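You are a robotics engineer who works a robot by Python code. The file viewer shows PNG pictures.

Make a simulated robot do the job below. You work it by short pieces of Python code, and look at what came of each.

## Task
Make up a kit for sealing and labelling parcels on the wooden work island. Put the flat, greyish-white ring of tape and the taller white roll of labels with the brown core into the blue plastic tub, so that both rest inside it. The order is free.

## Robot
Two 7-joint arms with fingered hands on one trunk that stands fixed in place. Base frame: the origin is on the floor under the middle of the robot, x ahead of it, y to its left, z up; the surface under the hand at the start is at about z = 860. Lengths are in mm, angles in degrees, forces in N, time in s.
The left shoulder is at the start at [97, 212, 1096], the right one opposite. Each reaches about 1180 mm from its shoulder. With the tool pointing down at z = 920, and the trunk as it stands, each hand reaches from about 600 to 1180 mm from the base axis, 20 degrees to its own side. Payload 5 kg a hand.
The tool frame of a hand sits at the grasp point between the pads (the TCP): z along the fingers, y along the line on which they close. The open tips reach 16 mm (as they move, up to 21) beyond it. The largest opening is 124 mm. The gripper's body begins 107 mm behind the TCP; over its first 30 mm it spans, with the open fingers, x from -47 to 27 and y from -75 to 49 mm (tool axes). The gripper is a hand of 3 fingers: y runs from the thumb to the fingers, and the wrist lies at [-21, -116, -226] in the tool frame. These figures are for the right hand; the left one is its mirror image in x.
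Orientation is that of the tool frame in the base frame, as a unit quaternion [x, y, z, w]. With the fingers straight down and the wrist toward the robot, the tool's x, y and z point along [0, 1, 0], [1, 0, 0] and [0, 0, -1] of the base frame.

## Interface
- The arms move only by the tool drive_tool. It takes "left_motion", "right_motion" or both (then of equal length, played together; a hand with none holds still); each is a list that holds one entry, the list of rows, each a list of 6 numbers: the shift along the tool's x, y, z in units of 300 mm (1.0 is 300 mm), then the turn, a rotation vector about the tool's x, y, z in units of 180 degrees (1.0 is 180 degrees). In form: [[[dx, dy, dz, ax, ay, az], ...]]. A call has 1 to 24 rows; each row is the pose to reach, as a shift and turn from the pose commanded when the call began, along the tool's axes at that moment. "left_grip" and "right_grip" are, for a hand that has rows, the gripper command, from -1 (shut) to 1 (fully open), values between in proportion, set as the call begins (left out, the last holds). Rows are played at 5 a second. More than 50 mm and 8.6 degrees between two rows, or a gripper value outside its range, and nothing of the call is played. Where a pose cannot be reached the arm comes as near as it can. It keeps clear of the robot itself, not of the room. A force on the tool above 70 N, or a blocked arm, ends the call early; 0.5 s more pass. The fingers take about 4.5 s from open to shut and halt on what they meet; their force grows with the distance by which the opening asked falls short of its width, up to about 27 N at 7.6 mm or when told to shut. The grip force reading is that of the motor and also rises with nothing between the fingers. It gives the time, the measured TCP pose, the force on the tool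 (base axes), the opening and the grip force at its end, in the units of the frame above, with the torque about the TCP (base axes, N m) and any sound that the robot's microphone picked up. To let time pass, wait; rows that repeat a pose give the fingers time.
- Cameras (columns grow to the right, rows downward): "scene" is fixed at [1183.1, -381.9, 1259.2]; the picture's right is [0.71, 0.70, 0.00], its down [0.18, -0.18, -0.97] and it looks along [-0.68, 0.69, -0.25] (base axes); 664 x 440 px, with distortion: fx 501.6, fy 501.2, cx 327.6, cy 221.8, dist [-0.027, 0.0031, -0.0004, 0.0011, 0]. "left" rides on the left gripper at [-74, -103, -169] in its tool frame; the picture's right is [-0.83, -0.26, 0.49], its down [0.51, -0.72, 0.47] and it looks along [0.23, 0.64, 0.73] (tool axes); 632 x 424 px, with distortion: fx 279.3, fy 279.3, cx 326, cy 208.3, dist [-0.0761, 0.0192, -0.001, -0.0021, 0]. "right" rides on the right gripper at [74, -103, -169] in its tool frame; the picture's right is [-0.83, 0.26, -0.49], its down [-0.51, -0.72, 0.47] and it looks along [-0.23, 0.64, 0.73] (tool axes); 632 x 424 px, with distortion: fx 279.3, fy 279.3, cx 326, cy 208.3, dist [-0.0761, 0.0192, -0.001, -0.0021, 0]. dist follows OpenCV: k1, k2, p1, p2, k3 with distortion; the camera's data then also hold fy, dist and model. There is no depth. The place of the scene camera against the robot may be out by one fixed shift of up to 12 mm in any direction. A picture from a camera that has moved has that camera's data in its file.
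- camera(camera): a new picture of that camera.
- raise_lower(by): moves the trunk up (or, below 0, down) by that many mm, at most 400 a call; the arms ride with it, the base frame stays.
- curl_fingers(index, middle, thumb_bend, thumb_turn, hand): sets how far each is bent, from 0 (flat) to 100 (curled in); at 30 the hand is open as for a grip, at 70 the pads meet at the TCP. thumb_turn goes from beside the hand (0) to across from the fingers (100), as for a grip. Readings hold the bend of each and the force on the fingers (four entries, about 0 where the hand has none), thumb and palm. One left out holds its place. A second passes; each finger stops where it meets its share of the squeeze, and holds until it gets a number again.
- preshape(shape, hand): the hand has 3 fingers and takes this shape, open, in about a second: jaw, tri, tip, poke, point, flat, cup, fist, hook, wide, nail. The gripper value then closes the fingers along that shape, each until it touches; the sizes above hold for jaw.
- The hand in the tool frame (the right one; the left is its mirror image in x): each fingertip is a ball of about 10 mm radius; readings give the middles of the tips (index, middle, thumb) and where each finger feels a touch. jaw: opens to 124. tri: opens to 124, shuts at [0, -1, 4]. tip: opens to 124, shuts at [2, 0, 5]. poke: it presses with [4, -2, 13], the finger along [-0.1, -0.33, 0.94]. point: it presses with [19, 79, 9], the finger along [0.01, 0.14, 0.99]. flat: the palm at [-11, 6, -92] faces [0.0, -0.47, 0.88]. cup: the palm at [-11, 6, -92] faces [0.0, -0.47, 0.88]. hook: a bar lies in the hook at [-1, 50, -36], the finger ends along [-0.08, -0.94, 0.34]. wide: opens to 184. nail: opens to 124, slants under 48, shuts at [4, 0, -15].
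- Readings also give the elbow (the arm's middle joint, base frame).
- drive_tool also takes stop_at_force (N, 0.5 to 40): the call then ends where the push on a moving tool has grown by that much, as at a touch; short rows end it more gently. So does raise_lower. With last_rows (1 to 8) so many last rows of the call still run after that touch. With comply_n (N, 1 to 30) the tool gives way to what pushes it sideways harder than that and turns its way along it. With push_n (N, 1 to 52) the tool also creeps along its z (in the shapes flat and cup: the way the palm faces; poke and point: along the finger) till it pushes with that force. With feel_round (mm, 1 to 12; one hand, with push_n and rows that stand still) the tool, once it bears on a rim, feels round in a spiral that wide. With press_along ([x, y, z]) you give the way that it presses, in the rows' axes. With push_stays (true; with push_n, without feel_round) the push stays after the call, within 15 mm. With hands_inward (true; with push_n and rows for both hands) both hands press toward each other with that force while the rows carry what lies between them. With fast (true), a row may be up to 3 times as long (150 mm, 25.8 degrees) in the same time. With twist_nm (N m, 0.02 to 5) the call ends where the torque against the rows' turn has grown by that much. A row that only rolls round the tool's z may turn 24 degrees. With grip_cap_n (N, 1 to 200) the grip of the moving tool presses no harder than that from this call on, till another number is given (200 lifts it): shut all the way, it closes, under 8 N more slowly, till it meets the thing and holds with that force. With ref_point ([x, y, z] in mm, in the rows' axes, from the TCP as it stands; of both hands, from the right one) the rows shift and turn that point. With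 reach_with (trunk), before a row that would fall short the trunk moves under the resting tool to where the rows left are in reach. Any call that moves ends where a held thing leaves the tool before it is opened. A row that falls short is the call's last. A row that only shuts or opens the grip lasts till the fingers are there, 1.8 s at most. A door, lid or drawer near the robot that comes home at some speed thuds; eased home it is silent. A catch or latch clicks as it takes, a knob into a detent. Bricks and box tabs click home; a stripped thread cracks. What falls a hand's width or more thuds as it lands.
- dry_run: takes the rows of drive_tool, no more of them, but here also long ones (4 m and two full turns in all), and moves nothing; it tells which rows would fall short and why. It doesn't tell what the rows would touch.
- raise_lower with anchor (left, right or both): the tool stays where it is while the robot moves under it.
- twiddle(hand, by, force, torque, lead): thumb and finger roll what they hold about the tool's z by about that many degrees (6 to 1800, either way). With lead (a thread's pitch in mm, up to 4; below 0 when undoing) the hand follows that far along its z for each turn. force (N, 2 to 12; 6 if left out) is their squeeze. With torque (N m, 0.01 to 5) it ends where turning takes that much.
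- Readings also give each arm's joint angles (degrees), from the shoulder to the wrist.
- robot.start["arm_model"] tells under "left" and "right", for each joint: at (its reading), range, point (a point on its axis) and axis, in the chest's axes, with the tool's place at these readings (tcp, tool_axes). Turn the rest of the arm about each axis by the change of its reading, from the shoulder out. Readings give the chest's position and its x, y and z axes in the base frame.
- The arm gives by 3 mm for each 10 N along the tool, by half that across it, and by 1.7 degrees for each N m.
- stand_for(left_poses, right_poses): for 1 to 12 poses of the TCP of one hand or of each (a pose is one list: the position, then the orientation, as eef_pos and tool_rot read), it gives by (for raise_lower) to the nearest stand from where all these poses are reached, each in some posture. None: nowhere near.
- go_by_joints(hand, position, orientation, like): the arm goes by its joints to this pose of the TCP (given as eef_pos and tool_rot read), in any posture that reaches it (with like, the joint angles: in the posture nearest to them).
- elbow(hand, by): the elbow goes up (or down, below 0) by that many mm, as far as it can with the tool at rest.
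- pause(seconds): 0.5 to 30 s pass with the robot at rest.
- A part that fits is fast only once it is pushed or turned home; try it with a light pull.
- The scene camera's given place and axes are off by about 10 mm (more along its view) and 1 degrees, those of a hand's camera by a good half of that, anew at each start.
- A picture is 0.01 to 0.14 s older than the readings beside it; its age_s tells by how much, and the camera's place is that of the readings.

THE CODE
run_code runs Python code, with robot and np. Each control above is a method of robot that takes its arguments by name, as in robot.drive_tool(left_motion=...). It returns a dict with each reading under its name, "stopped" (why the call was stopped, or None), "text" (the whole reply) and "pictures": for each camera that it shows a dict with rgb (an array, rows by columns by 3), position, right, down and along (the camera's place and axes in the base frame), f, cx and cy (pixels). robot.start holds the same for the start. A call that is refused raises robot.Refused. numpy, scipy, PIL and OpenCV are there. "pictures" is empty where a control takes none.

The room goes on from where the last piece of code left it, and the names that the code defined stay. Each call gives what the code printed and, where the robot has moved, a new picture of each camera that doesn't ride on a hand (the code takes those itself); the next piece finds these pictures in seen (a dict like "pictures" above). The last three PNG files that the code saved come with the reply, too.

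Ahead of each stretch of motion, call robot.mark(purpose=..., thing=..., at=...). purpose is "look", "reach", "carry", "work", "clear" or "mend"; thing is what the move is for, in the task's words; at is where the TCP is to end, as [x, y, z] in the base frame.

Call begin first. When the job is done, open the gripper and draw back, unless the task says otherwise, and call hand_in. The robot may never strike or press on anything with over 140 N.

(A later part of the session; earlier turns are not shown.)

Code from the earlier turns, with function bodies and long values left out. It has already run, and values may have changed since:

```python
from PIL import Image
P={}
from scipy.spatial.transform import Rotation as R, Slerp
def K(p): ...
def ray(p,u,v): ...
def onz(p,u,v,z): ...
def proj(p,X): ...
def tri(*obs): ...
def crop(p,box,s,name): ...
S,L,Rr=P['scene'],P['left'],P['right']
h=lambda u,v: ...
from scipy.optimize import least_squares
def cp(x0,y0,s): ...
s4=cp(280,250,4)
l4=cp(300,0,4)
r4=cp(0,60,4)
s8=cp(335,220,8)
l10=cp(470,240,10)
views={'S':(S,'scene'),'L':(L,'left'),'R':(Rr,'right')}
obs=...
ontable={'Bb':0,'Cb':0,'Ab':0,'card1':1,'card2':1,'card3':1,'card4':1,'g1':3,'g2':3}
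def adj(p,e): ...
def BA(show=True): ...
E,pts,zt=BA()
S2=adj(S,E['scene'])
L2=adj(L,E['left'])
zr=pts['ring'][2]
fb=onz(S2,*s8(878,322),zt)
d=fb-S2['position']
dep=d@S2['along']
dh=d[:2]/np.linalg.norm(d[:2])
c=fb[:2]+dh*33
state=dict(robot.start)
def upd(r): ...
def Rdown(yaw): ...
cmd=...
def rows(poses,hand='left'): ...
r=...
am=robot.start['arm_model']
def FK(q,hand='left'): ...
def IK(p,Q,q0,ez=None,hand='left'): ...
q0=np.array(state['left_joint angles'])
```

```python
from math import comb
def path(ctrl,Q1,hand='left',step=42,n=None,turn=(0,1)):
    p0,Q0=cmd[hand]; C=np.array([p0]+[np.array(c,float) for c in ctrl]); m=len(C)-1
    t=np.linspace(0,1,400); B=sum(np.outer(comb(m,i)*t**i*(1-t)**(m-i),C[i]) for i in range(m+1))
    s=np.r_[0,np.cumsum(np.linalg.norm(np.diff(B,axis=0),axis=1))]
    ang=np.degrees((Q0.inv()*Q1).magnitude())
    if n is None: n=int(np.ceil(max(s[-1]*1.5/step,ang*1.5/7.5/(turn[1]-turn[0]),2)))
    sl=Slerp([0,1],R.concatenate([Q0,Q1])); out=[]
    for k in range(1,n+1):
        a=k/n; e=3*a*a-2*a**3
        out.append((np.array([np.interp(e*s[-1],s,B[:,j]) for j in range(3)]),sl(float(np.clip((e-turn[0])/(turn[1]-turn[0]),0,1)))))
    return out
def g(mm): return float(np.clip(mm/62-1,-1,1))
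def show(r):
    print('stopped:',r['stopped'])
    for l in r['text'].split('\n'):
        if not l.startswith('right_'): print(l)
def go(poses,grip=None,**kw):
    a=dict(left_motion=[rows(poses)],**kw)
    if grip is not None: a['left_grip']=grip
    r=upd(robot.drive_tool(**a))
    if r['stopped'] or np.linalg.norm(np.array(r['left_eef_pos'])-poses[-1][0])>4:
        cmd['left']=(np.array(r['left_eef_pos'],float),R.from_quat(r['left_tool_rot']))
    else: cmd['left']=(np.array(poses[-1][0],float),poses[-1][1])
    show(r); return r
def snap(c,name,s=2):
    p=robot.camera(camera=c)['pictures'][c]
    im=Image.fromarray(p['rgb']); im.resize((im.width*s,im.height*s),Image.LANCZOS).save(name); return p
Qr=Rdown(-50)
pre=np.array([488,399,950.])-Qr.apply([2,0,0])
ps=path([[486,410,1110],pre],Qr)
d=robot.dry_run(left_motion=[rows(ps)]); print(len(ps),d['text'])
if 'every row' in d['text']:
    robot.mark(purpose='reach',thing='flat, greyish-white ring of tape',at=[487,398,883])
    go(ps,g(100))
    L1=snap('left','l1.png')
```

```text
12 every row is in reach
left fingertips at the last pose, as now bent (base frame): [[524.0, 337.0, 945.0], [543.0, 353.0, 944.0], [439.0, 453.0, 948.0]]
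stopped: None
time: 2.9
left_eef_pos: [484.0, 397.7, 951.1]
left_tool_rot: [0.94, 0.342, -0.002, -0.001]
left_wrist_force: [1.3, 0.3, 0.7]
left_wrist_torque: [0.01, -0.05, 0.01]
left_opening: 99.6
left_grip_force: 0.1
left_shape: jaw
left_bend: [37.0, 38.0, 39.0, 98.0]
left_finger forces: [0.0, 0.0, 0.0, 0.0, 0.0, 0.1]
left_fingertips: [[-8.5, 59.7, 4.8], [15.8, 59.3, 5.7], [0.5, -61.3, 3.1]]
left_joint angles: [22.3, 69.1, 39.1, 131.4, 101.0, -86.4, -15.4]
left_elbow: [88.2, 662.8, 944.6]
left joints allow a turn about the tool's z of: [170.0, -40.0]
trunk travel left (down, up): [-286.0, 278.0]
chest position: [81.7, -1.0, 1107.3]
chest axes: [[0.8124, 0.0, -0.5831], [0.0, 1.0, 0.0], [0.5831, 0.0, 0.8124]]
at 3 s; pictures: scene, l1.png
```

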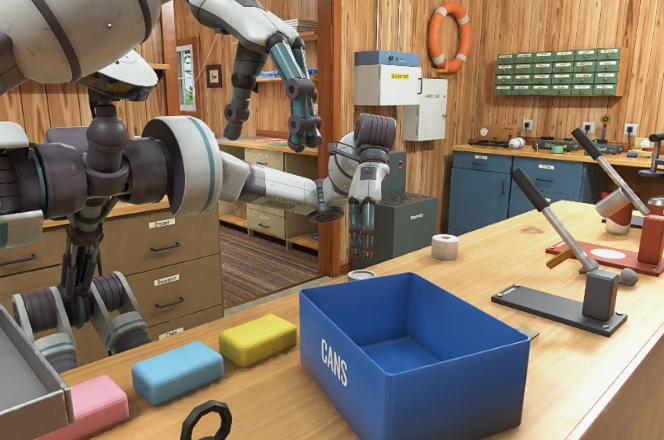

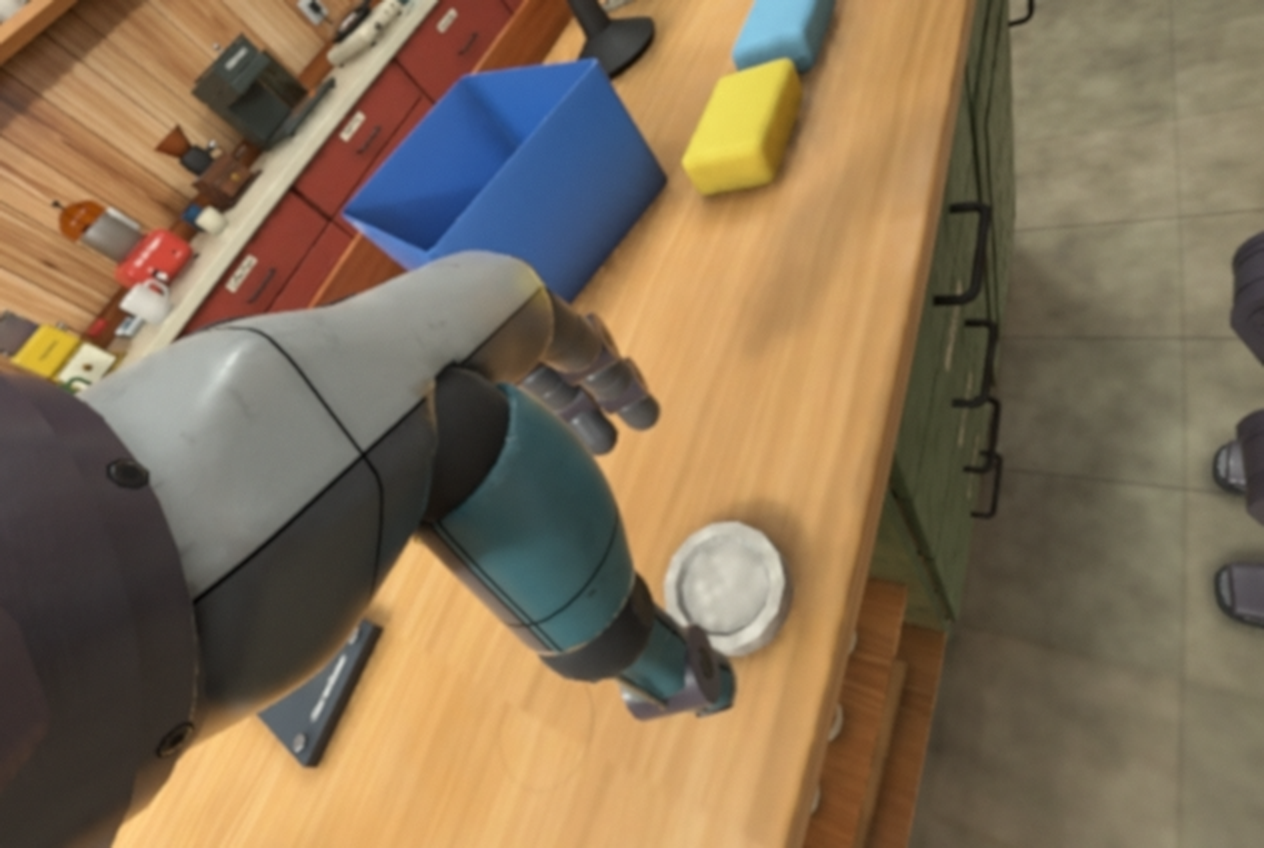

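```python
S1=seen['scene']
crop(L1,(290,170,410,370),7,'a.png')
crop(S1,(320,190,410,290),10,'b.png')
crop(L1,(150,0,430,170),5,'c.png')
def tips(hand='left'): return R.from_quat(state[hand+'_tool_rot']).apply(state[hand+'_fingertips'])+state[hand+'_eef_pos']
print(tips())
print((proj(L1,tips())+.5-[290,170])*7,(proj(adj(L1,E['left']),tips())+.5-[290,170])*7)
print((proj(adj(S1,E['scene']),tips())+.5-[320,190])*10)
print((proj(adj(S1,E['scene']),tips('right'))+.5)*2)
print(L1['position'],L1['age_s'])
```

```text
[[515.8 346.5 946.1]
 [534.2 362.4 945.2]
 [445.  445.  948.2]]
[[ 173.   253.1]
 [  21.7  355.3]
 [ 404.1 1285.3]] [[ 193.4  273.1]
 [  46.5  371.9]
 [ 420.1 1265. ]]
[[357.7 611.7]
 [477.  618.8]
 [419.9 444.9]]
[[629.4 276. ]
 [594.8 281. ]
 [467.  260.5]]
[ 364.4  428.6 1119.4] 0.035
at 3 s; pictures: a.png, b.png, c.png
```

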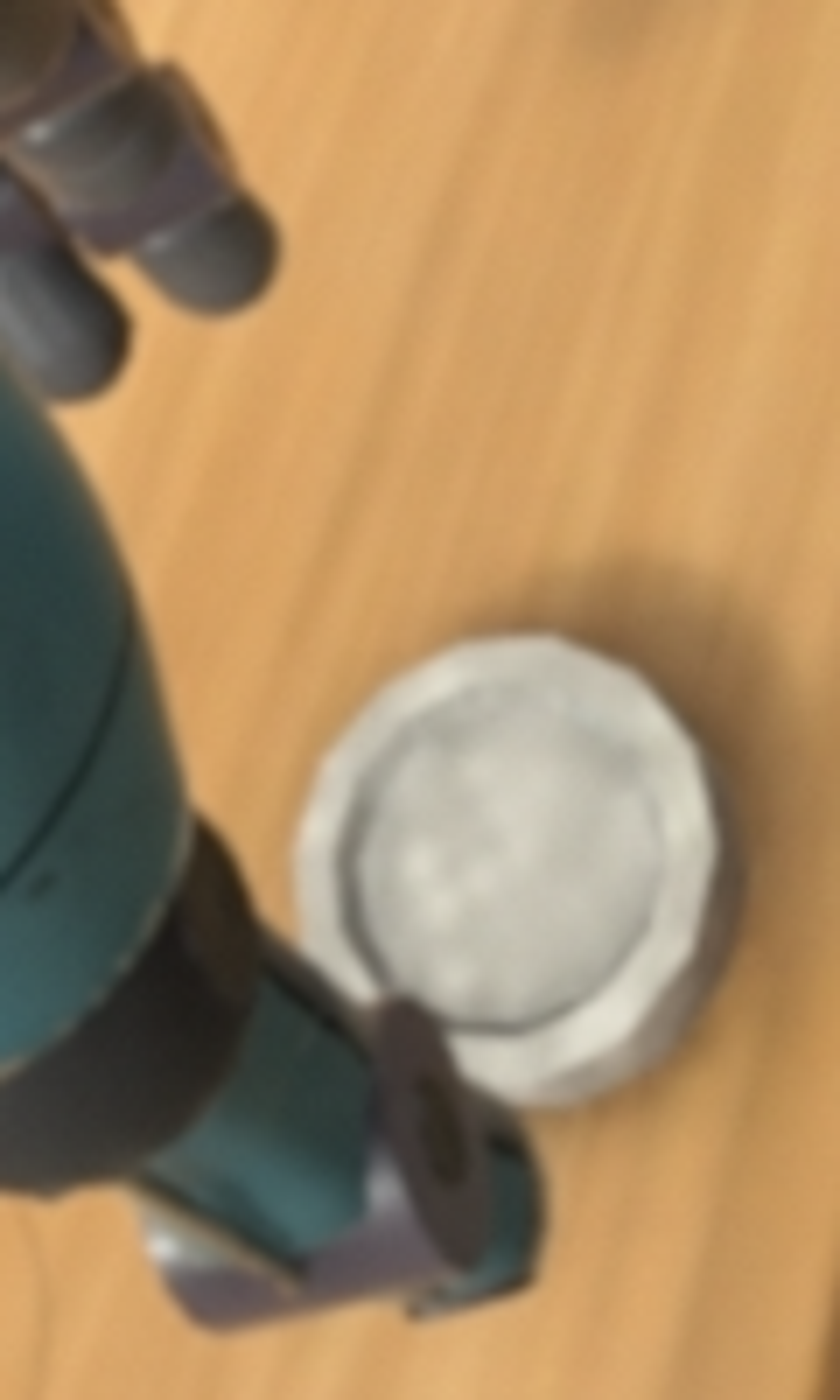

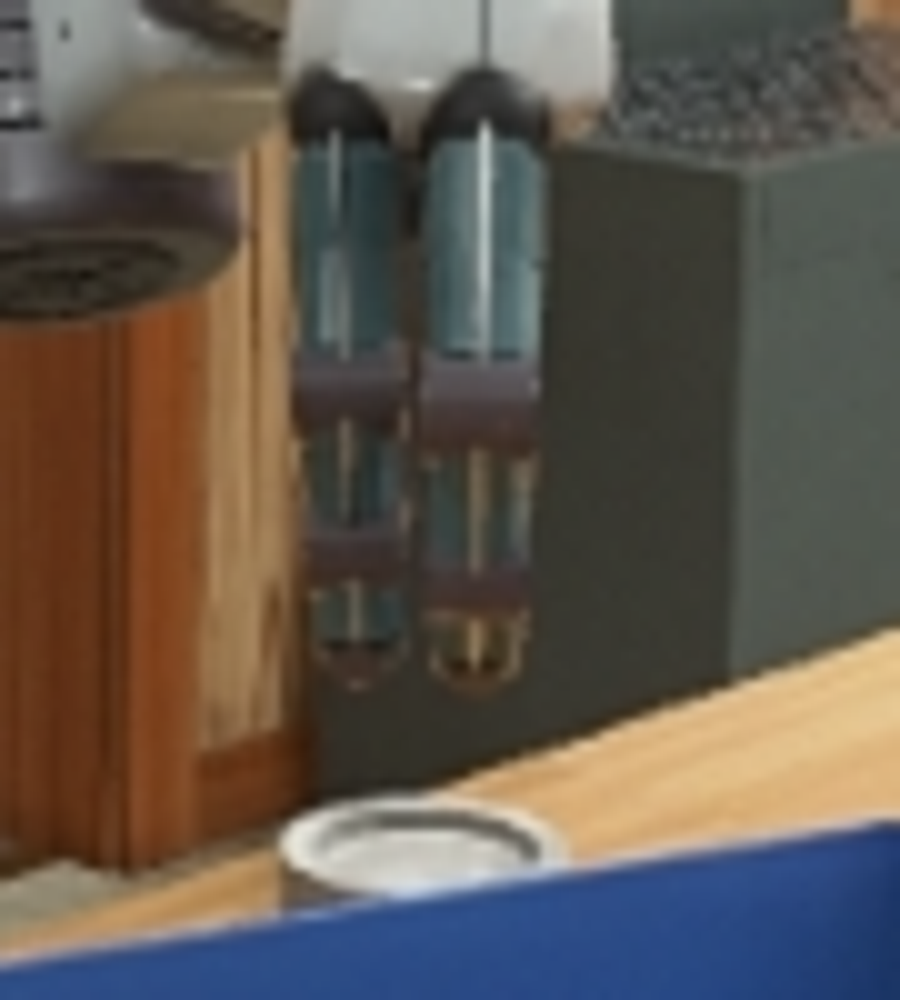

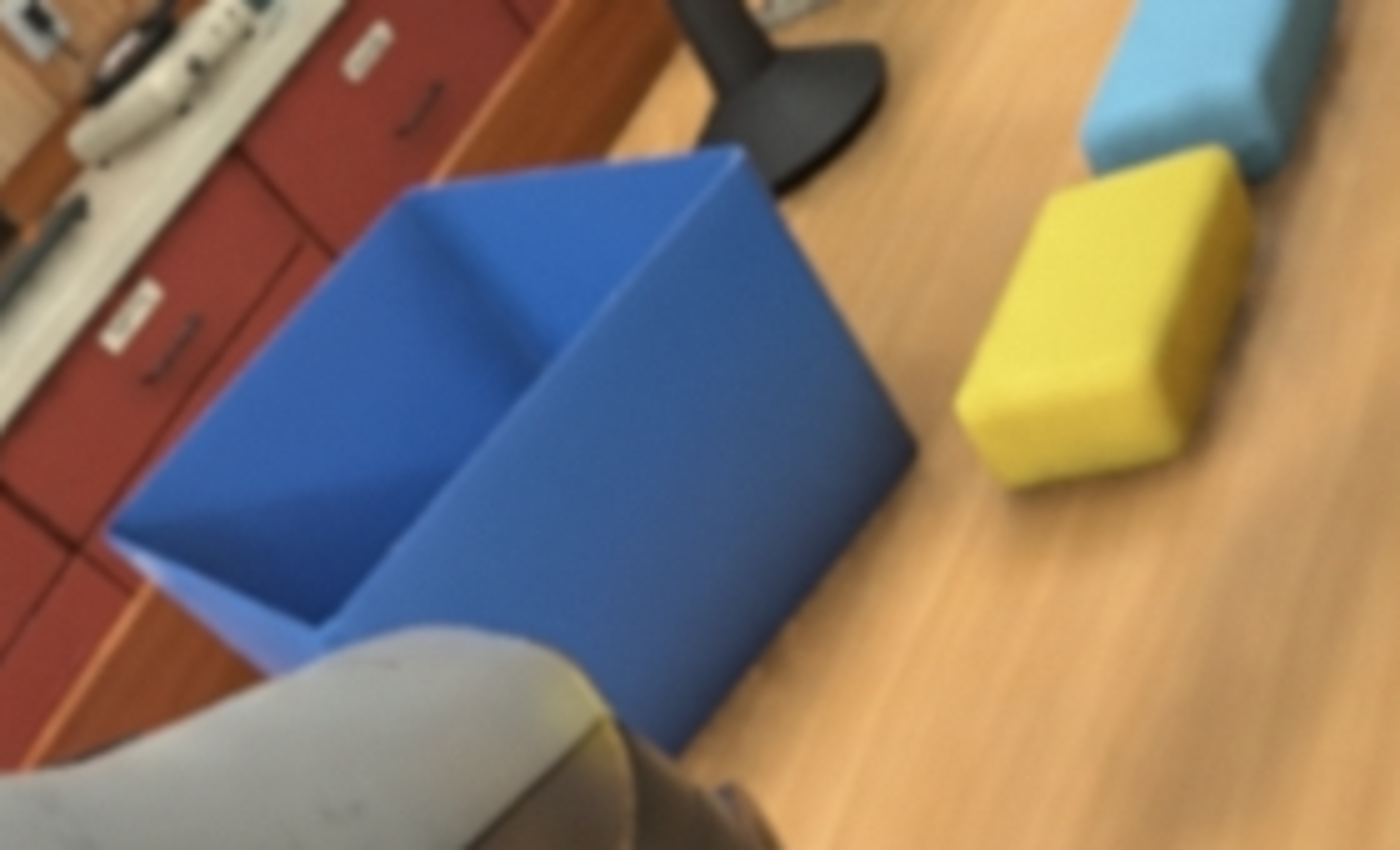

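```python
a7=cp(290,170,7); b10=cp(320,190,10); c5=cp(150,0,5)
views['L1']=(L1,'left')
obs['A'].append(('L1',c5(740,149))); obs['B'].append(('L1',c5(322,630))); obs['C'].append(('L1',c5(108,530))); obs['D'].append(('L1',c5(408,190)))
obs['Ab'].append(('L1',c5(917,452))); obs['ring'].append(('L1',a7(504,855))); obs['b2'].append(('L1',h(299,744)))
T=tips()
known=[('L1',T[0],a7(215,252)),('L1',T[1],a7(68,338)),('S',T[0],b10(358,643)),('S',T[1],b10(477,647))]
def BA(show=True):
    names=list(obs); X0=[]
    for n in names:
        o=obs[n]
        X0.append(tri(*[(views[c][0],*uv) for c,uv in o])[0] if len(o)>1 else onz(views[o[0][0]][0],*o[0][1],860))
    ci={'scene':0,'left':1,'right':2}
    sig=np.array([[8,8,12,.6,.6,.6],[4,4,6,.4,.4,.4],[4,4,6,.4,.4,.4]])
    def f(x):
        E=x[:18].reshape(3,6); zt=x[18]; X=x[19:].reshape(-1,3)
        V={k:adj(p,E[ci[c]]) for k,(p,c) in views.items()}
        r=list((E/sig).ravel())+[(zt-860)/5]
        for n,Xi in zip(names,X):
            for c,uv in obs[n]: r+=list((proj(V[c],Xi)[0]-uv)/.8)
            if n in ontable: r.append((Xi[2]-zt-ontable[n])/1)
        for c,Xk,uv in known: r+=list((proj(V[c],Xk)[0]-uv)/1.2)
        d=dict(zip(names,X))
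        r+=[(d[k][2]-d['A'][2])/.5 for k in 'BCD']+[(d[k][2]-d['b1'][2])/.5 for k in ['b2','b3']]
        return np.array(r)
    s=least_squares(f,np.r_[np.zeros(18),860,np.ravel(X0)],loss='soft_l1')
    E=s.x[:18].reshape(3,6); pts=dict(zip(names,s.x[19:].reshape(-1,3)))
    if show:
        V={k:adj(p,E[ci[c]]) for k,(p,c) in views.items()}
        print(np.round(E,2).tolist(),'table',s.x[18],'cost',s.cost)
        for n in names: print(n,pts[n],[(c,(proj(V[c],pts[n])[0]-uv).round(1).tolist()) for c,uv in obs[n]])
        for c,Xk,uv in known: print(c,proj(V[c],Xk)[0]-uv)
    return {c:E[i] for c,i in ci.items()},pts,s.x[18]
E,pts,zt=BA()
def circ(p,uvs,z):
    Q=np.array([onz(p,*uv,z)[:2] for uv in uvs]); s=np.linalg.lstsq(np.c_[2*Q,np.ones(len(Q))],(Q**2).sum(1),rcond=None)[0]
    return s[:2],round(2*np.sqrt(s[2]+s[0]**2+s[1]**2),1)
top=[a7(*q) for q in [(296,865),(322,770),(385,688),(465,642),(555,635),(640,672),(700,745),(718,845),(695,945),(635,1025),(550,1072)]]
for z in (872,876,880,884): print(z,circ(adj(L1,E['left']),top,z),circ(L1,top,z))
```

```text
[[-4.32, 0.37, 15.17, 0.53, -0.7, -0.08], [-3.12, 1.81, -11.93, 0.31, -0.38, -0.09], [-2.22, -1.32, 0.78, 0.04, -0.07, 0.03]] table 862.9399462166017 cost 41.90501250408336
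A [653.4  76.2 981. ] [('S', [0.2, 0.2]), ('R', [0.1, 0.4]), ('L1', [-0.1, 0.1])]
B [718.9 254.5 981. ] [('S', [0.5, -0.0]), ('R', [-0.2, -0.1]), ('L', [-0.0, -0.2]), ('L1', [0.6, -0.2])]
C [954.3 168.7 980.8] [('S', [0.2, -0.5]), ('R', [0.0, 0.2]), ('L', [0.6, -0.2]), ('L1', [-0.5, 0.1])]
D [888.2 -11.4 981.1] [('S', [-0.3, 0.3]), ('R', [-0.2, -0.1]), ('L1', [-0.4, 0.4])]
Bb [720.6 251.1 862.9] [('L', [-0.0, -0.0])]
Cb [953.7 168.  862.9] [('S', [0.0, -0.0])]
Ab [655.   74.4 862.9] [('S', [0.3, -0.2]), ('L', [0.0, 0.3]), ('R', [0.2, -0.5]), ('L1', [1.4, -0.4])]
card1 [868.4 370.8 864.4] [('S', [-13.9, 11.7]), ('L', [-1.0, 0.0]), ('R', [0.0, -0.8])]
card2 [828.4 370.3 863.9] [('L', [-0.3, -0.3]), ('R', [-0.1, 0.3])]
card3 [829.  428.9 863.9] [('L', [0.1, 0.0]), ('R', [-0.0, -0.1])]
card4 [867.7 428.8 864.2] [('L', [0.0, 0.8]), ('R', [0.2, -0.1])]
g1 [747.8 359.7 865.8] [('L', [0.3, -0.1]), ('R', [-0.1, -0.2])]
g2 [748.  394.4 865.7] [('L', [-0.0, -0.5]), ('R', [-0.2, 0.1])]
b1 [750.1 511.4 876.7] [('S', [0.1, 0.1]), ('L', [0.1, 0.1])]
b2 [750.6 586.8 876.7] [('S', [0.2, -0.2]), ('L', [0.2, 0.3]), ('L1', [-0.0, -0.1])]
b3 [945.2 509.7 876.7] [('S', [0.2, -0.4]), ('L', [-0.3, -0.0]), ('R', [0.0, 0.8])]
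ring [484.4 402.3 878.2] [('S', [-0.4, 0.0]), ('L', [-0.1, -0.1]), ('L1', [-0.1, 0.0])]
lever [ 745.9  548.7 1112.3] [('S', [-0.2, 0.2]), ('L', [-0.2, -0.1])]
L1 [-0.3 -0.3]
L1 [-0.   1.4]
S [-0.2 -0.6]
S [-0.1 -0.3]
872 (array([488.8, 400.6]), np.float64(64.4)) (array([486.3, 396.2]), np.float64(61.6))
876 (array([486.8, 401.1]), np.float64(63.4)) (array([484.3, 396.7]), np.float64(60.6))
880 (array([484.8, 401.7]), np.float64(62.4)) (array([482.4, 397.3]), np.float64(59.6))
884 (array([482.8, 402.2]), np.float64(61.4)) (array([480.4, 397.8]), np.float64(58.6))
at 3 s; pictures: none, as the robot has not moved
```

```python
obs['card4'].append(obs['card1'].pop(0))
r=robot.camera(camera='left'); print(r['text']); print(r['pictures']['left']['position'])
upd(r)
T=tips()
known=[('L1',T[0],a7(215,252)),('L1',T[1],a7(68,338)),('S',T[0],b10(358,643)),('S',T[1],b10(477,647))]
E,pts,zt=BA()
La=adj(L1,E['left'])
print(circ(La,top,pts['ring'][2]))
bot=[a7(*q) for q in [(735,800),(748,880),(728,970),(690,1030),(630,1085),(560,1108)]]
c0=circ(La,top,pts['ring'][2])[0]
for z in (854,857,860,863,866): print(z,[round(float(np.linalg.norm(onz(La,*uv,z)[:2]-c0)),1) for uv in bot])
```

```text
taken
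[ 364.4  428.6 1119.4]
[[-4.79, -0.3, 14.68, 0.48, -0.68, -0.17], [-3.07, 1.68, -12.18, 0.28, -0.38, -0.08], [-2.35, -1.5, 0.78, 0.03, -0.08, -0.02]] table 862.7383269374648 cost 10.322716003517975
A [653.3  76.1 981.1] [('S', [0.2, 0.1]), ('R', [0.1, 0.4]), ('L1', [-0.2, 0.1])]
B [718.7 254.5 981.1] [('S', [0.4, 0.1]), ('R', [-0.2, -0.2]), ('L', [-0.0, -0.2]), ('L1', [0.7, -0.2])]
C [954.2 169.  980.9] [('S', [0.0, -0.3]), ('R', [0.0, 0.1]), ('L', [0.5, -0.3]), ('L1', [-0.5, 0.2])]
D [888.1 -11.3 981.2] [('S', [-0.4, 0.3]), ('R', [-0.2, -0.1]), ('L1', [-0.4, 0.4])]
Bb [720.4 251.  862.7] [('L', [0.0, -0.0])]
Cb [953.7 169.  862.7] [('S', [0.0, -0.0])]
Ab [654.9  74.4 862.7] [('S', [0.2, -0.2]), ('L', [-0.1, 0.3]), ('R', [0.2, -0.6]), ('L1', [1.5, -0.4])]
card1 [866.6 369.4 863.9] [('L', [-0.2, 0.2]), ('R', [0.1, 0.1])]
card2 [828.1 370.3 863.7] [('L', [-0.3, -0.3]), ('R', [-0.1, 0.2])]
card3 [828.7 428.8 863.7] [('L', [0.2, 0.1]), ('R', [-0.0, -0.2])]
card4 [867.  428.6 864.2] [('L', [0.1, 0.8]), ('R', [0.1, -0.1]), ('S', [0.1, 0.3])]
g1 [747.6 359.6 865.6] [('L', [0.3, -0.1]), ('R', [-0.1, -0.3])]
g2 [747.7 394.4 865.5] [('L', [0.0, -0.4]), ('R', [-0.2, 0.0])]
b1 [750.1 511.6 876.9] [('S', [0.0, 0.1]), ('L', [0.0, 0.1])]
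b2 [750.6 586.9 876.8] [('S', [0.1, -0.1]), ('L', [0.1, 0.2]), ('L1', [-0.1, -0.1])]
b3 [945.2 509.9 876.8] [('S', [0.0, -0.2]), ('L', [-0.4, -0.1]), ('R', [0.1, 0.4])]
ring [484.3 402.3 878.2] [('S', [-0.5, 0.0]), ('L', [-0.2, -0.1]), ('L1', [0.0, 0.0])]
lever [ 745.6  548.7 1112.6] [('S', [-0.2, 0.3]), ('L', [-0.3, -0.2])]
L1 [-0.3 -0.3]
L1 [-0.   1.4]
S [-0.2 -0.6]
S [-0.1 -0.3]
(array([485.6, 401.5]), np.float64(62.9))
854 [29.0, 28.2, 28.0, 28.2, 29.8, 31.0]
857 [29.5, 29.1, 29.1, 29.3, 30.6, 31.4]
860 [30.1, 30.0, 30.2, 30.4, 31.5, 31.9]
863 [30.7, 31.0, 31.3, 31.5, 32.3, 32.4]
866 [31.3, 32.0, 32.4, 32.5, 33.2, 33.0]
at 3 s; pictures: none, as the robot has not moved
```

```python
cmd['left']=(np.array(state['left_eef_pos'],float),cmd['left'][1])
Qg=Rdown(-50)*R.from_euler('x',-1.3,degrees=True)
robot.mark(purpose='reach',thing='flat, greyish-white ring of tape',at=[484,400,879])
r=go(path([[483.5,399.7,889]],Qg,n=5),g(88))
if not r['stopped']:
    ps=[(np.array([483.5,399.7,z]),Qg) for z in (886,883,880.5,878.5,876.5,874.5,875.7)]
    r=go(ps,stop_at_force=2.5,last_rows=1)
L2v=snap('left','l2.png')
```

```text
stopped: None
time: 4.2
left_eef_pos: [483.7, 400.3, 888.0]
left_tool_rot: [0.939, 0.343, 0.002, 0.013]
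left_wrist_force: [-0.4, 0.5, 1.2]
left_wrist_torque: [0.08, 0.01, -0.01]
left_opening: 89.6
left_grip_force: 0.0
left_shape: jaw
left_bend: [41.0, 41.0, 41.0, 99.0]
left_finger forces: [0.1, 0.0, 0.1, 0.0, 1.3, 0.0]
left_fingertips: [[-7.9, 54.0, 5.4], [16.1, 53.1, 5.5], [-0.2, -55.0, 3.9]]
left_touch: [-, -, [3.7, -51.6, 11.3]]
left_joint angles: [18.3, 62.2, 37.6, 132.1, 95.2, -84.6, -20.2]
left_elbow: [60.4, 643.9, 891.3]
left joints allow a turn about the tool's z of: [180.0, -40.0]
trunk travel left (down, up): [-286.0, 278.0]
chest position: [81.6, -1.0, 1107.3]
chest axes: [[0.8125, -0.0001, -0.583], [0.0001, 1.0, 0.0], [0.583, 0.0, 0.8125]]
stopped: None
time: 5.6
left_eef_pos: [483.5, 400.3, 887.8]
left_tool_rot: [0.939, 0.343, 0.002, 0.013]
left_wrist_force: [-0.6, -0.2, 0.3]
left_wrist_torque: [0.02, 0.0, -0.02]
left_opening: 89.5
left_grip_force: 0.0
left_shape: jaw
left_bend: [41.0, 41.0, 41.0, 99.0]
left_finger forces: [0.0, 0.1, 0.0, 0.0, 0.0, 0.1]
left_fingertips: [[-7.9, 54.0, 5.4], [16.1, 53.1, 5.5], [-0.2, -55.0, 3.9]]
left_joint angles: [18.3, 62.1, 37.6, 132.2, 95.1, -84.6, -20.2]
left_elbow: [60.4, 643.9, 891.3]
left joints allow a turn about the tool's z of: [180.0, -40.0]
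a touch in row 2; it went on from row 7
trunk travel left (down, up): [-285.0, 278.0]
chest position: [81.7, -1.0, 1107.3]
chest axes: [[0.8124, 0.0, -0.5831], [0.0, 1.0, 0.0], [0.5831, 0.0, 0.8124]]
at 6 s; pictures: scene, l2.png
```

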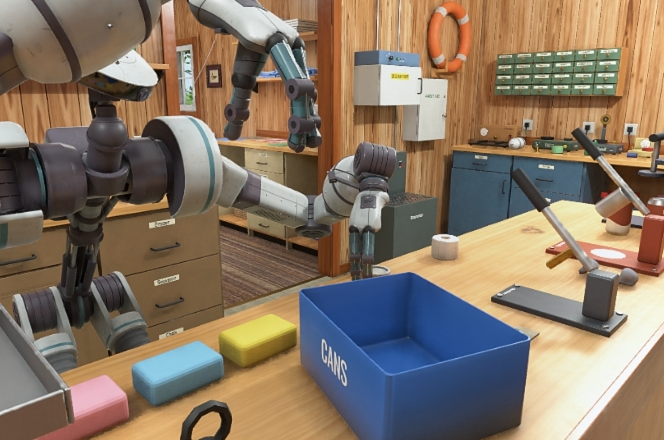

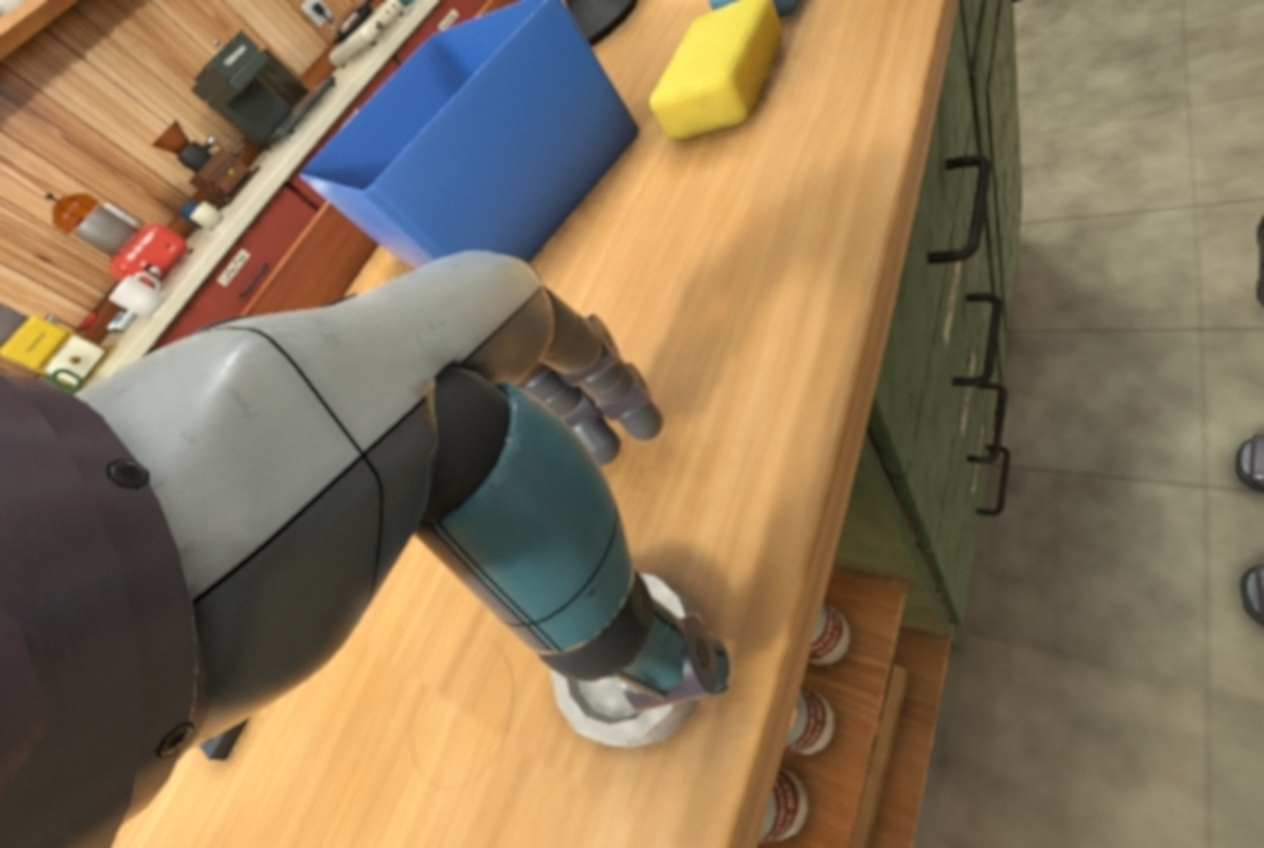

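```python
S2v=seen['scene']
Lb=adj(L2v,E['left'])
print('expected',(proj(Lb,pts['ring'])+.5)*2, 'tips',(proj(Lb,tips())+.5)*2)
print(tips())
print([onz(Lb,*h(*q),878) for q in [(552,680),(570,725),(610,745),(660,738),(648,574),(684,600)]])
crop(L2v,(260,180,400,390),6,'a.png')
crop(S2v,(320,210,410,300),10,'b.png')
print(L2v['position'],L2v['along'],L1['along'])
```

```text
expected [[658.6 540.7]] tips [[640.  424.4]
 [598.2 451.9]
 [697.7 667.7]]
[[512.3 353.8 883.8]
 [530.1 370.  883.6]
 [448.  442.1 882.5]]
[array([509. , 466.8, 878. ]), array([492.7, 477.9, 878. ]), array([473.2, 477.2, 878. ]), array([455.3, 467.8, 878. ]), array([483.3, 416.3, 878. ]), array([464. , 421.7, 878. ])]
[ 358.7  434.  1054.8] [ 0.6 -0.4 -0.7] [ 0.6 -0.3 -0.7]
at 6 s; pictures: a.png, b.png
```

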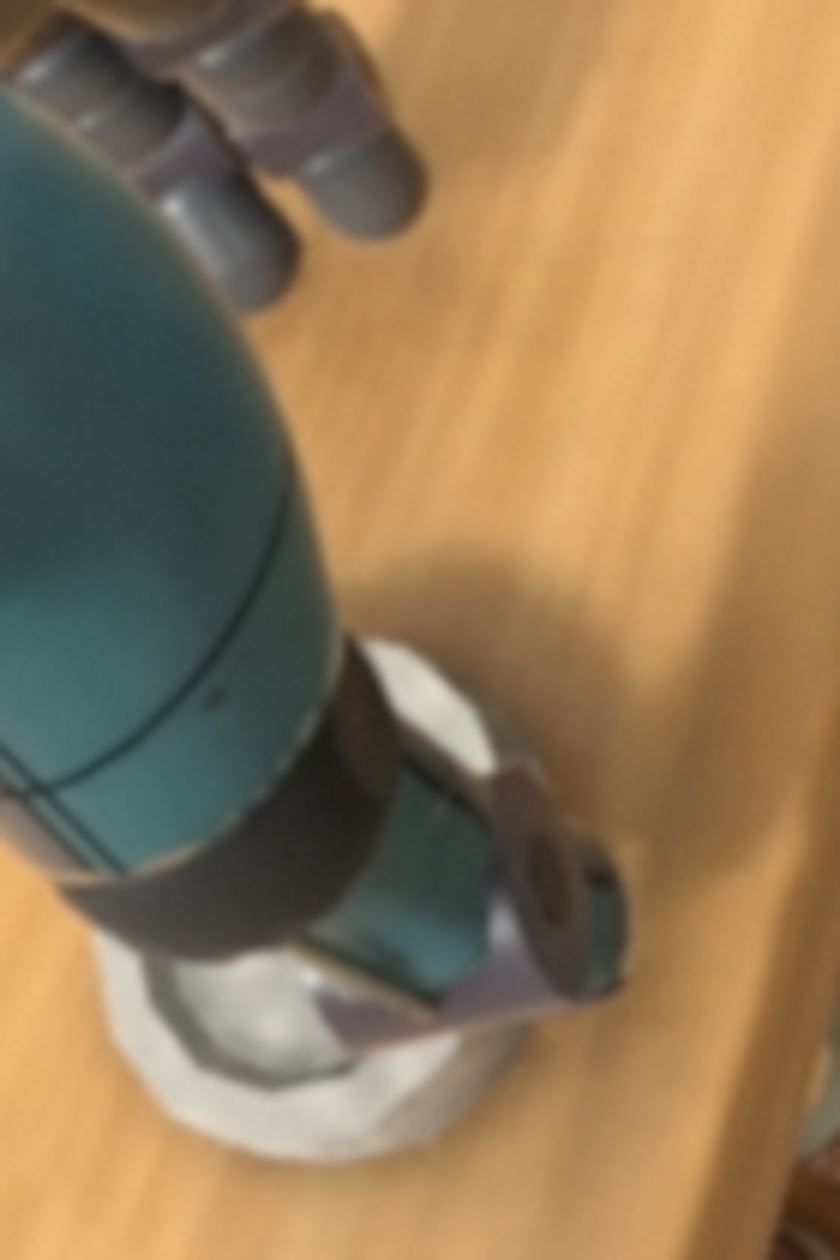

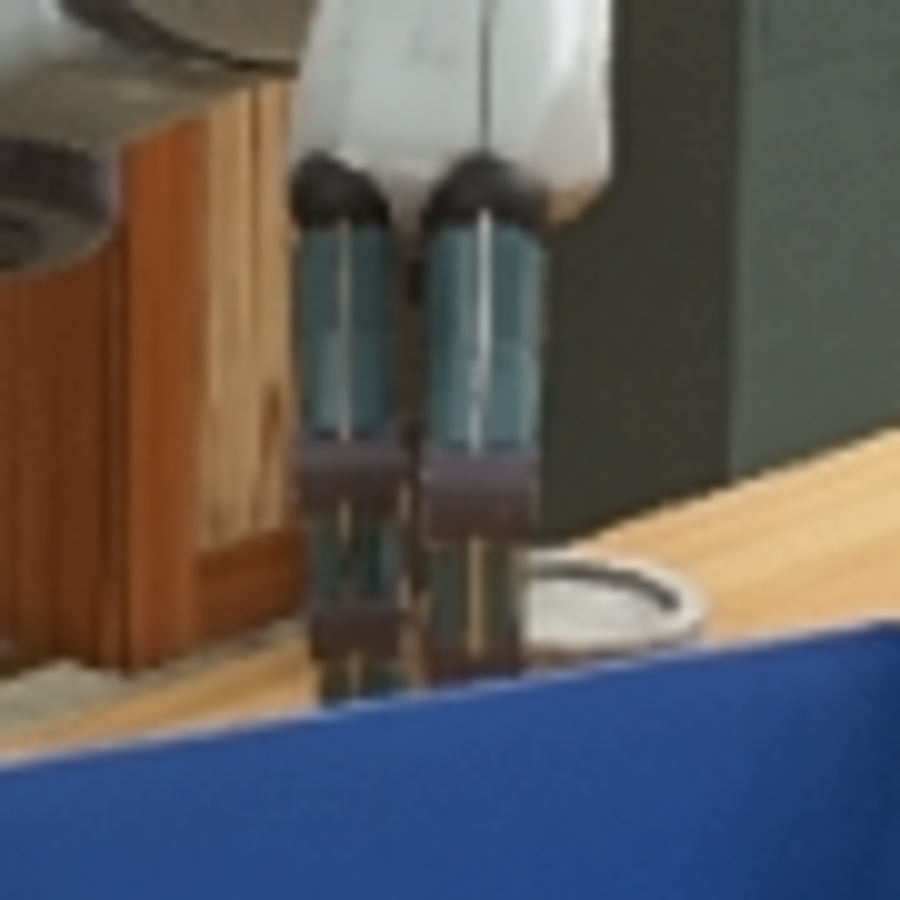

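```python
a6=cp(260,180,6)
top2=[a6(*q) for q in [(92,930),(110,1030),(165,1113),(250,1153),(345,1158),(385,640),(440,675),(480,720)]]
print(circ(Lb,top2,878.2))
Sa=adj(S2v,E['scene']); bb=cp(320,210,10)
c2=circ(Lb,top2,878.2)[0]
def ringpts(c,rad,z): 
    t=np.linspace(0,2*np.pi,48); return np.c_[c[0]+rad*np.cos(t),c[1]+rad*np.sin(t),np.full(48,z)]
from PIL import ImageDraw
def overlay(p,box,s,name,curves):
    im=Image.fromarray(p['rgb']).crop(box); im=im.resize((im.width*s,im.height*s),Image.BICUBIC); d=ImageDraw.Draw(im)
    for cv in curves:
        uv=(proj(p,np.array(cv,float))+.5-box[:2])*s; d.line([tuple(x) for x in uv],fill=(255,0,0),width=1)
    im.save(name)
Ln=adj(robot.camera(camera='left')['pictures']['left'],E['left']); Sn=adj(robot.camera(camera='scene')['pictures']['scene'],E['scene'])
rim=[pts[k] for k in 'ABCDA']
overlay(Ln,(260,180,400,390),5,'a.png',[ringpts(c2,31.5,878.2),ringpts(c2,31.5,862.7)])
overlay(Sn,(280,220,560,400),5,'b.png',[ringpts(c2,31.5,878.2),rim])
```

```text
(array([483.7, 448. ]), np.float64(63.4))
at 6 s; pictures: a.png, b.png
```

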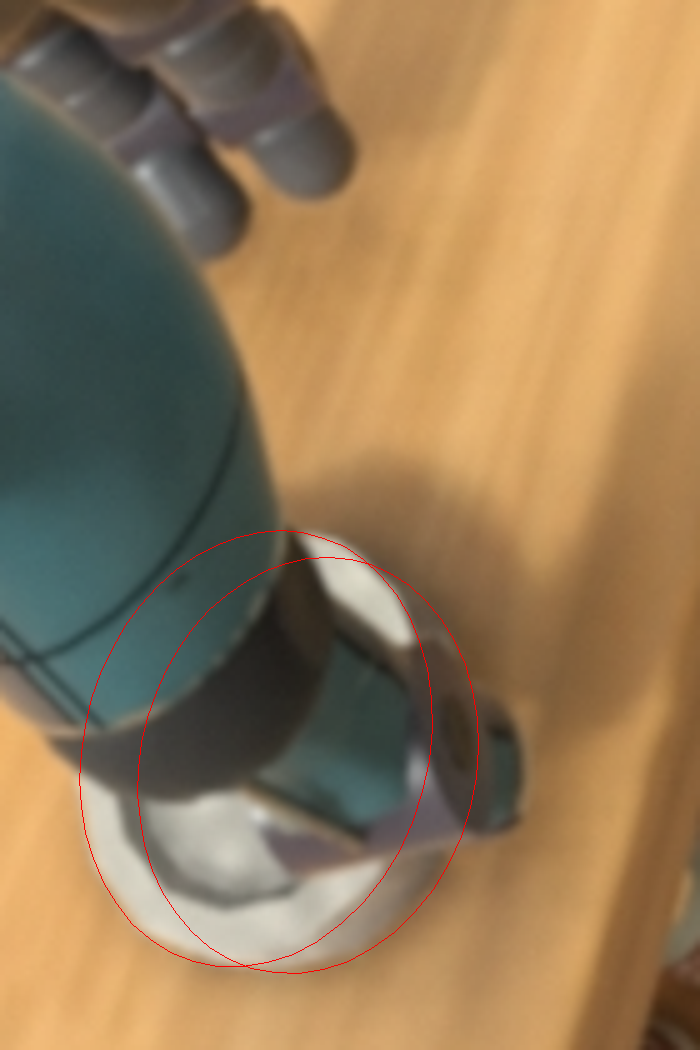

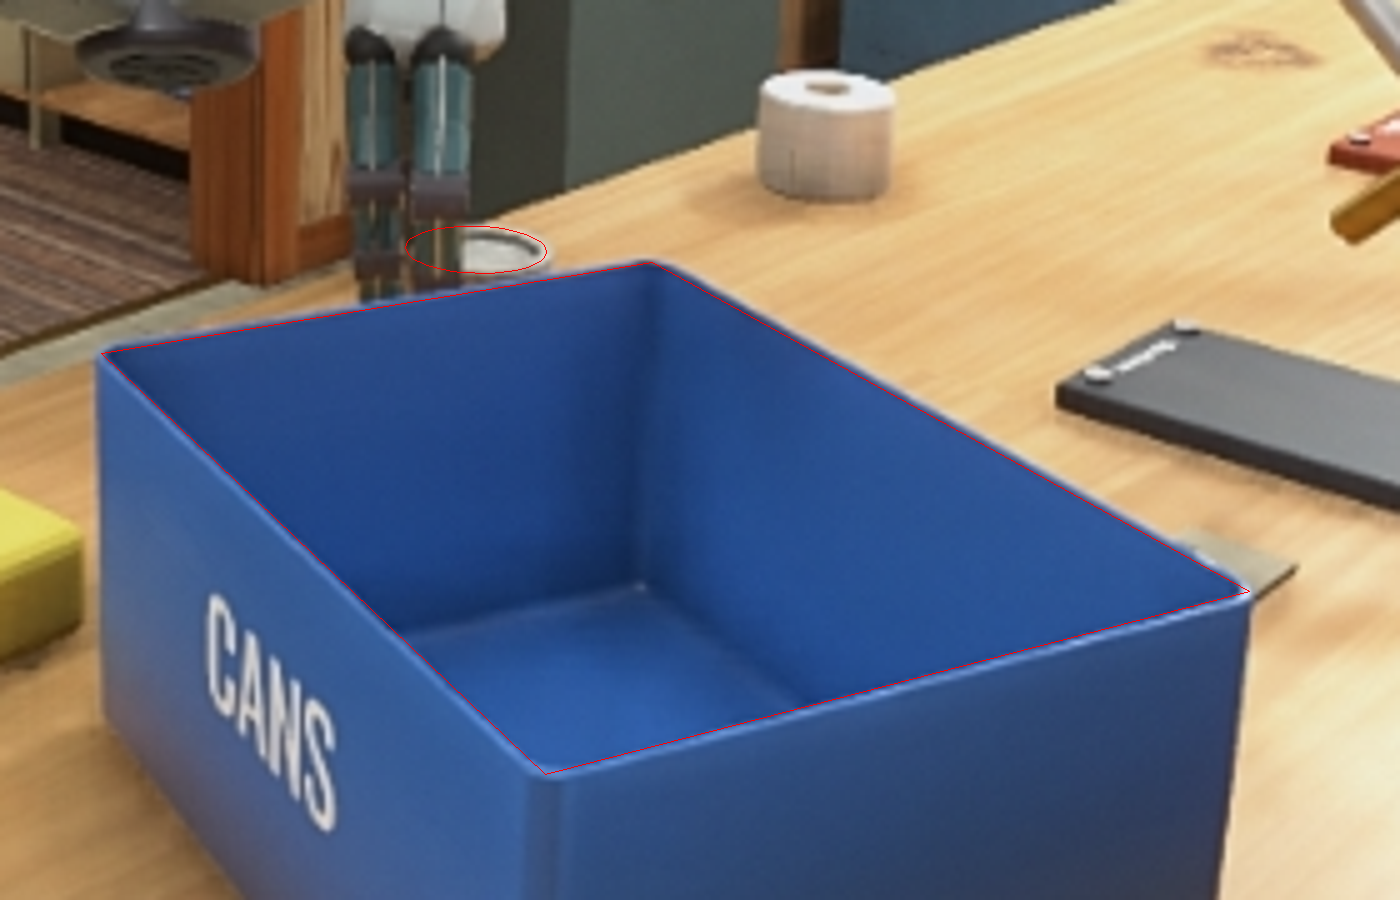

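```python
robot.mark(purpose='mend',thing='flat, greyish-white ring of tape',at=[483,447,888])
r=go(path([[483,401,916],[482.7,446.7,916],[482.7,446.7,888]],Qg,n=6))
L3=snap('left','l3.png')
overlay(adj(L3,E['left']),(260,180,400,390),5,'a.png',[ringpts(c2,31.5,878.2)])
```

```text
stopped: None
time: 7.1
left_eef_pos: [483.3, 444.9, 888.8]
left_tool_rot: [0.94, 0.342, 0.004, 0.01]
left_wrist_force: [0.1, 0.3, -0.5]
left_wrist_torque: [-0.01, 0.01, 0.0]
left_opening: 89.5
left_grip_force: 0.0
left_shape: jaw
left_bend: [41.0, 41.0, 41.0, 99.0]
left_finger forces: [0.1, 0.0, 0.1, 0.1, 0.0, 0.0]
left_fingertips: [[-7.9, 54.0, 5.4], [16.1, 53.1, 5.5], [-0.2, -55.0, 3.9]]
left_joint angles: [17.2, 60.2, 41.8, 127.7, 96.4, -88.6, -26.1]
left_elbow: [54.4, 639.5, 883.5]
left joints allow a turn about the tool's z of: [60.0, -60.0]
trunk travel left (down, up): [-285.0, 278.0]
chest position: [81.6, -1.0, 1107.2]
chest axes: [[0.8124, 0.0, -0.5831], [0.0, 1.0, 0.0], [0.5831, 0.0, 0.8124]]
at 7 s; pictures: scene, l3.png, a.png
```

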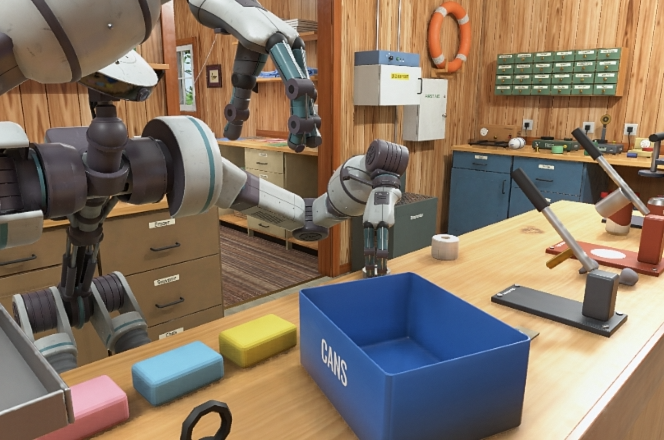

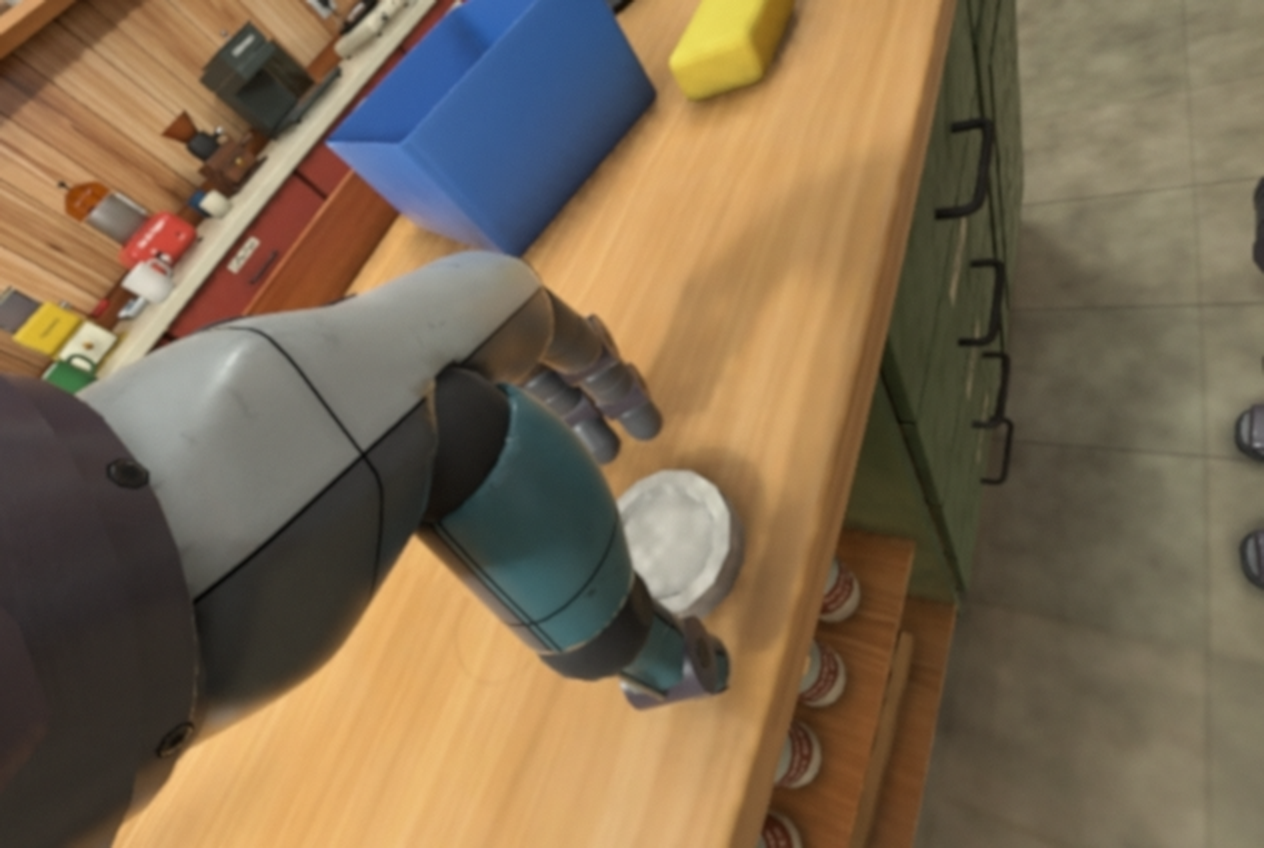

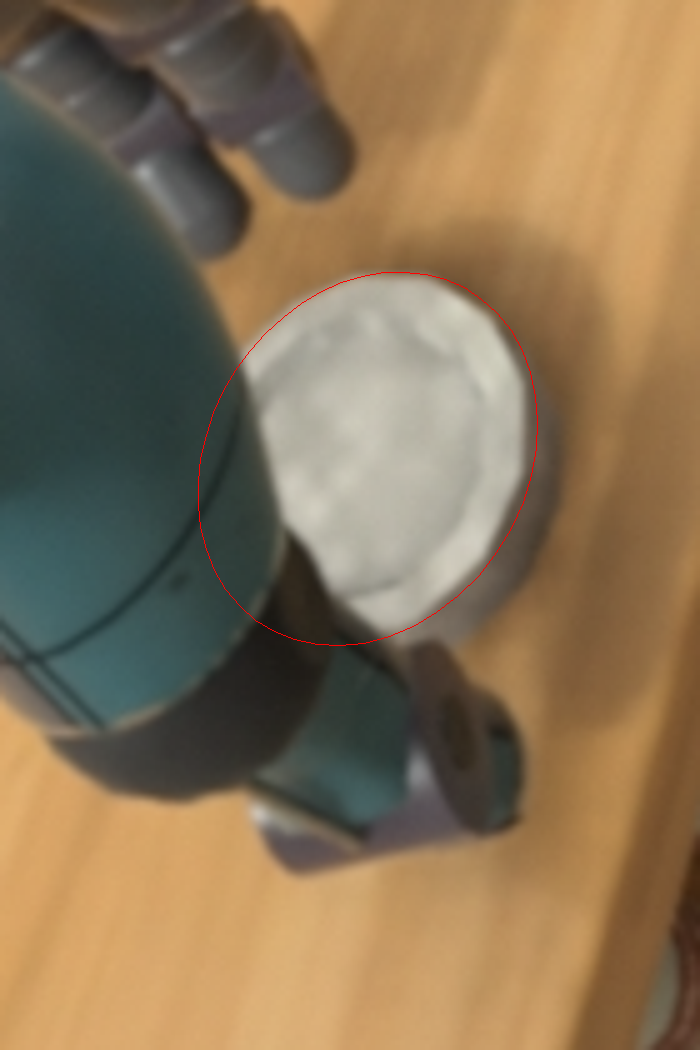

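```python
robot.mark(purpose='reach',thing='flat, greyish-white ring of tape',at=[483,447,878])
ps=[(np.array([483,447.2,z]),Qg) for z in (885,882,879.5,877.5,875.5,873.5,874.7)]
r=go(ps,stop_at_force=2.5,last_rows=1)
print(tips())
L4=snap('left','l4.png')
```

```text
stopped: stopped in row 7 (left hand): the force on the tool changed by as much as was asked; the commanded pose now lies on the row's line, as far along as the tool got
time: 9.0
left_eef_pos: [484.7, 446.5, 876.9]
left_tool_rot: [0.94, 0.342, 0.004, 0.008]
left_wrist_force: [-0.1, -0.7, 0.4]
left_wrist_torque: [0.04, -0.02, -0.01]
left_opening: 89.5
left_grip_force: 0.0
left_shape: jaw
left_bend: [41.0, 41.0, 41.0, 99.0]
left_finger forces: [0.1, 0.1, 0.0, 0.1, 0.4, 0.0]
left_fingertips: [[-7.9, 54.0, 5.4], [16.1, 53.1, 5.5], [-0.2, -55.0, 3.9]]
left_touch: [-, -, [-5.6, -61.9, 15.1]]
left_joint angles: [16.6, 59.4, 41.0, 127.6, 95.2, -88.0, -27.1]
left_elbow: [55.7, 637.1, 878.6]
left joints allow a turn about the tool's z of: [100.0, -60.0]
trunk travel left (down, up): [-285.0, 278.0]
chest position: [81.6, -1.0, 1107.2]
chest axes: [[0.8124, 0.0, -0.5831], [0.0, 1.0, 0.0], [0.5831, 0.0, 0.8124]]
stopped in row 7 (left hand): the force on the tool changed by as much as was asked; the commanded pose now lies on the row's line, as far along as the tool got
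[[513.4 400.  872.4]
 [531.2 416.1 872.4]
 [449.3 488.5 872. ]]
at 9 s; pictures: scene, l4.png
```

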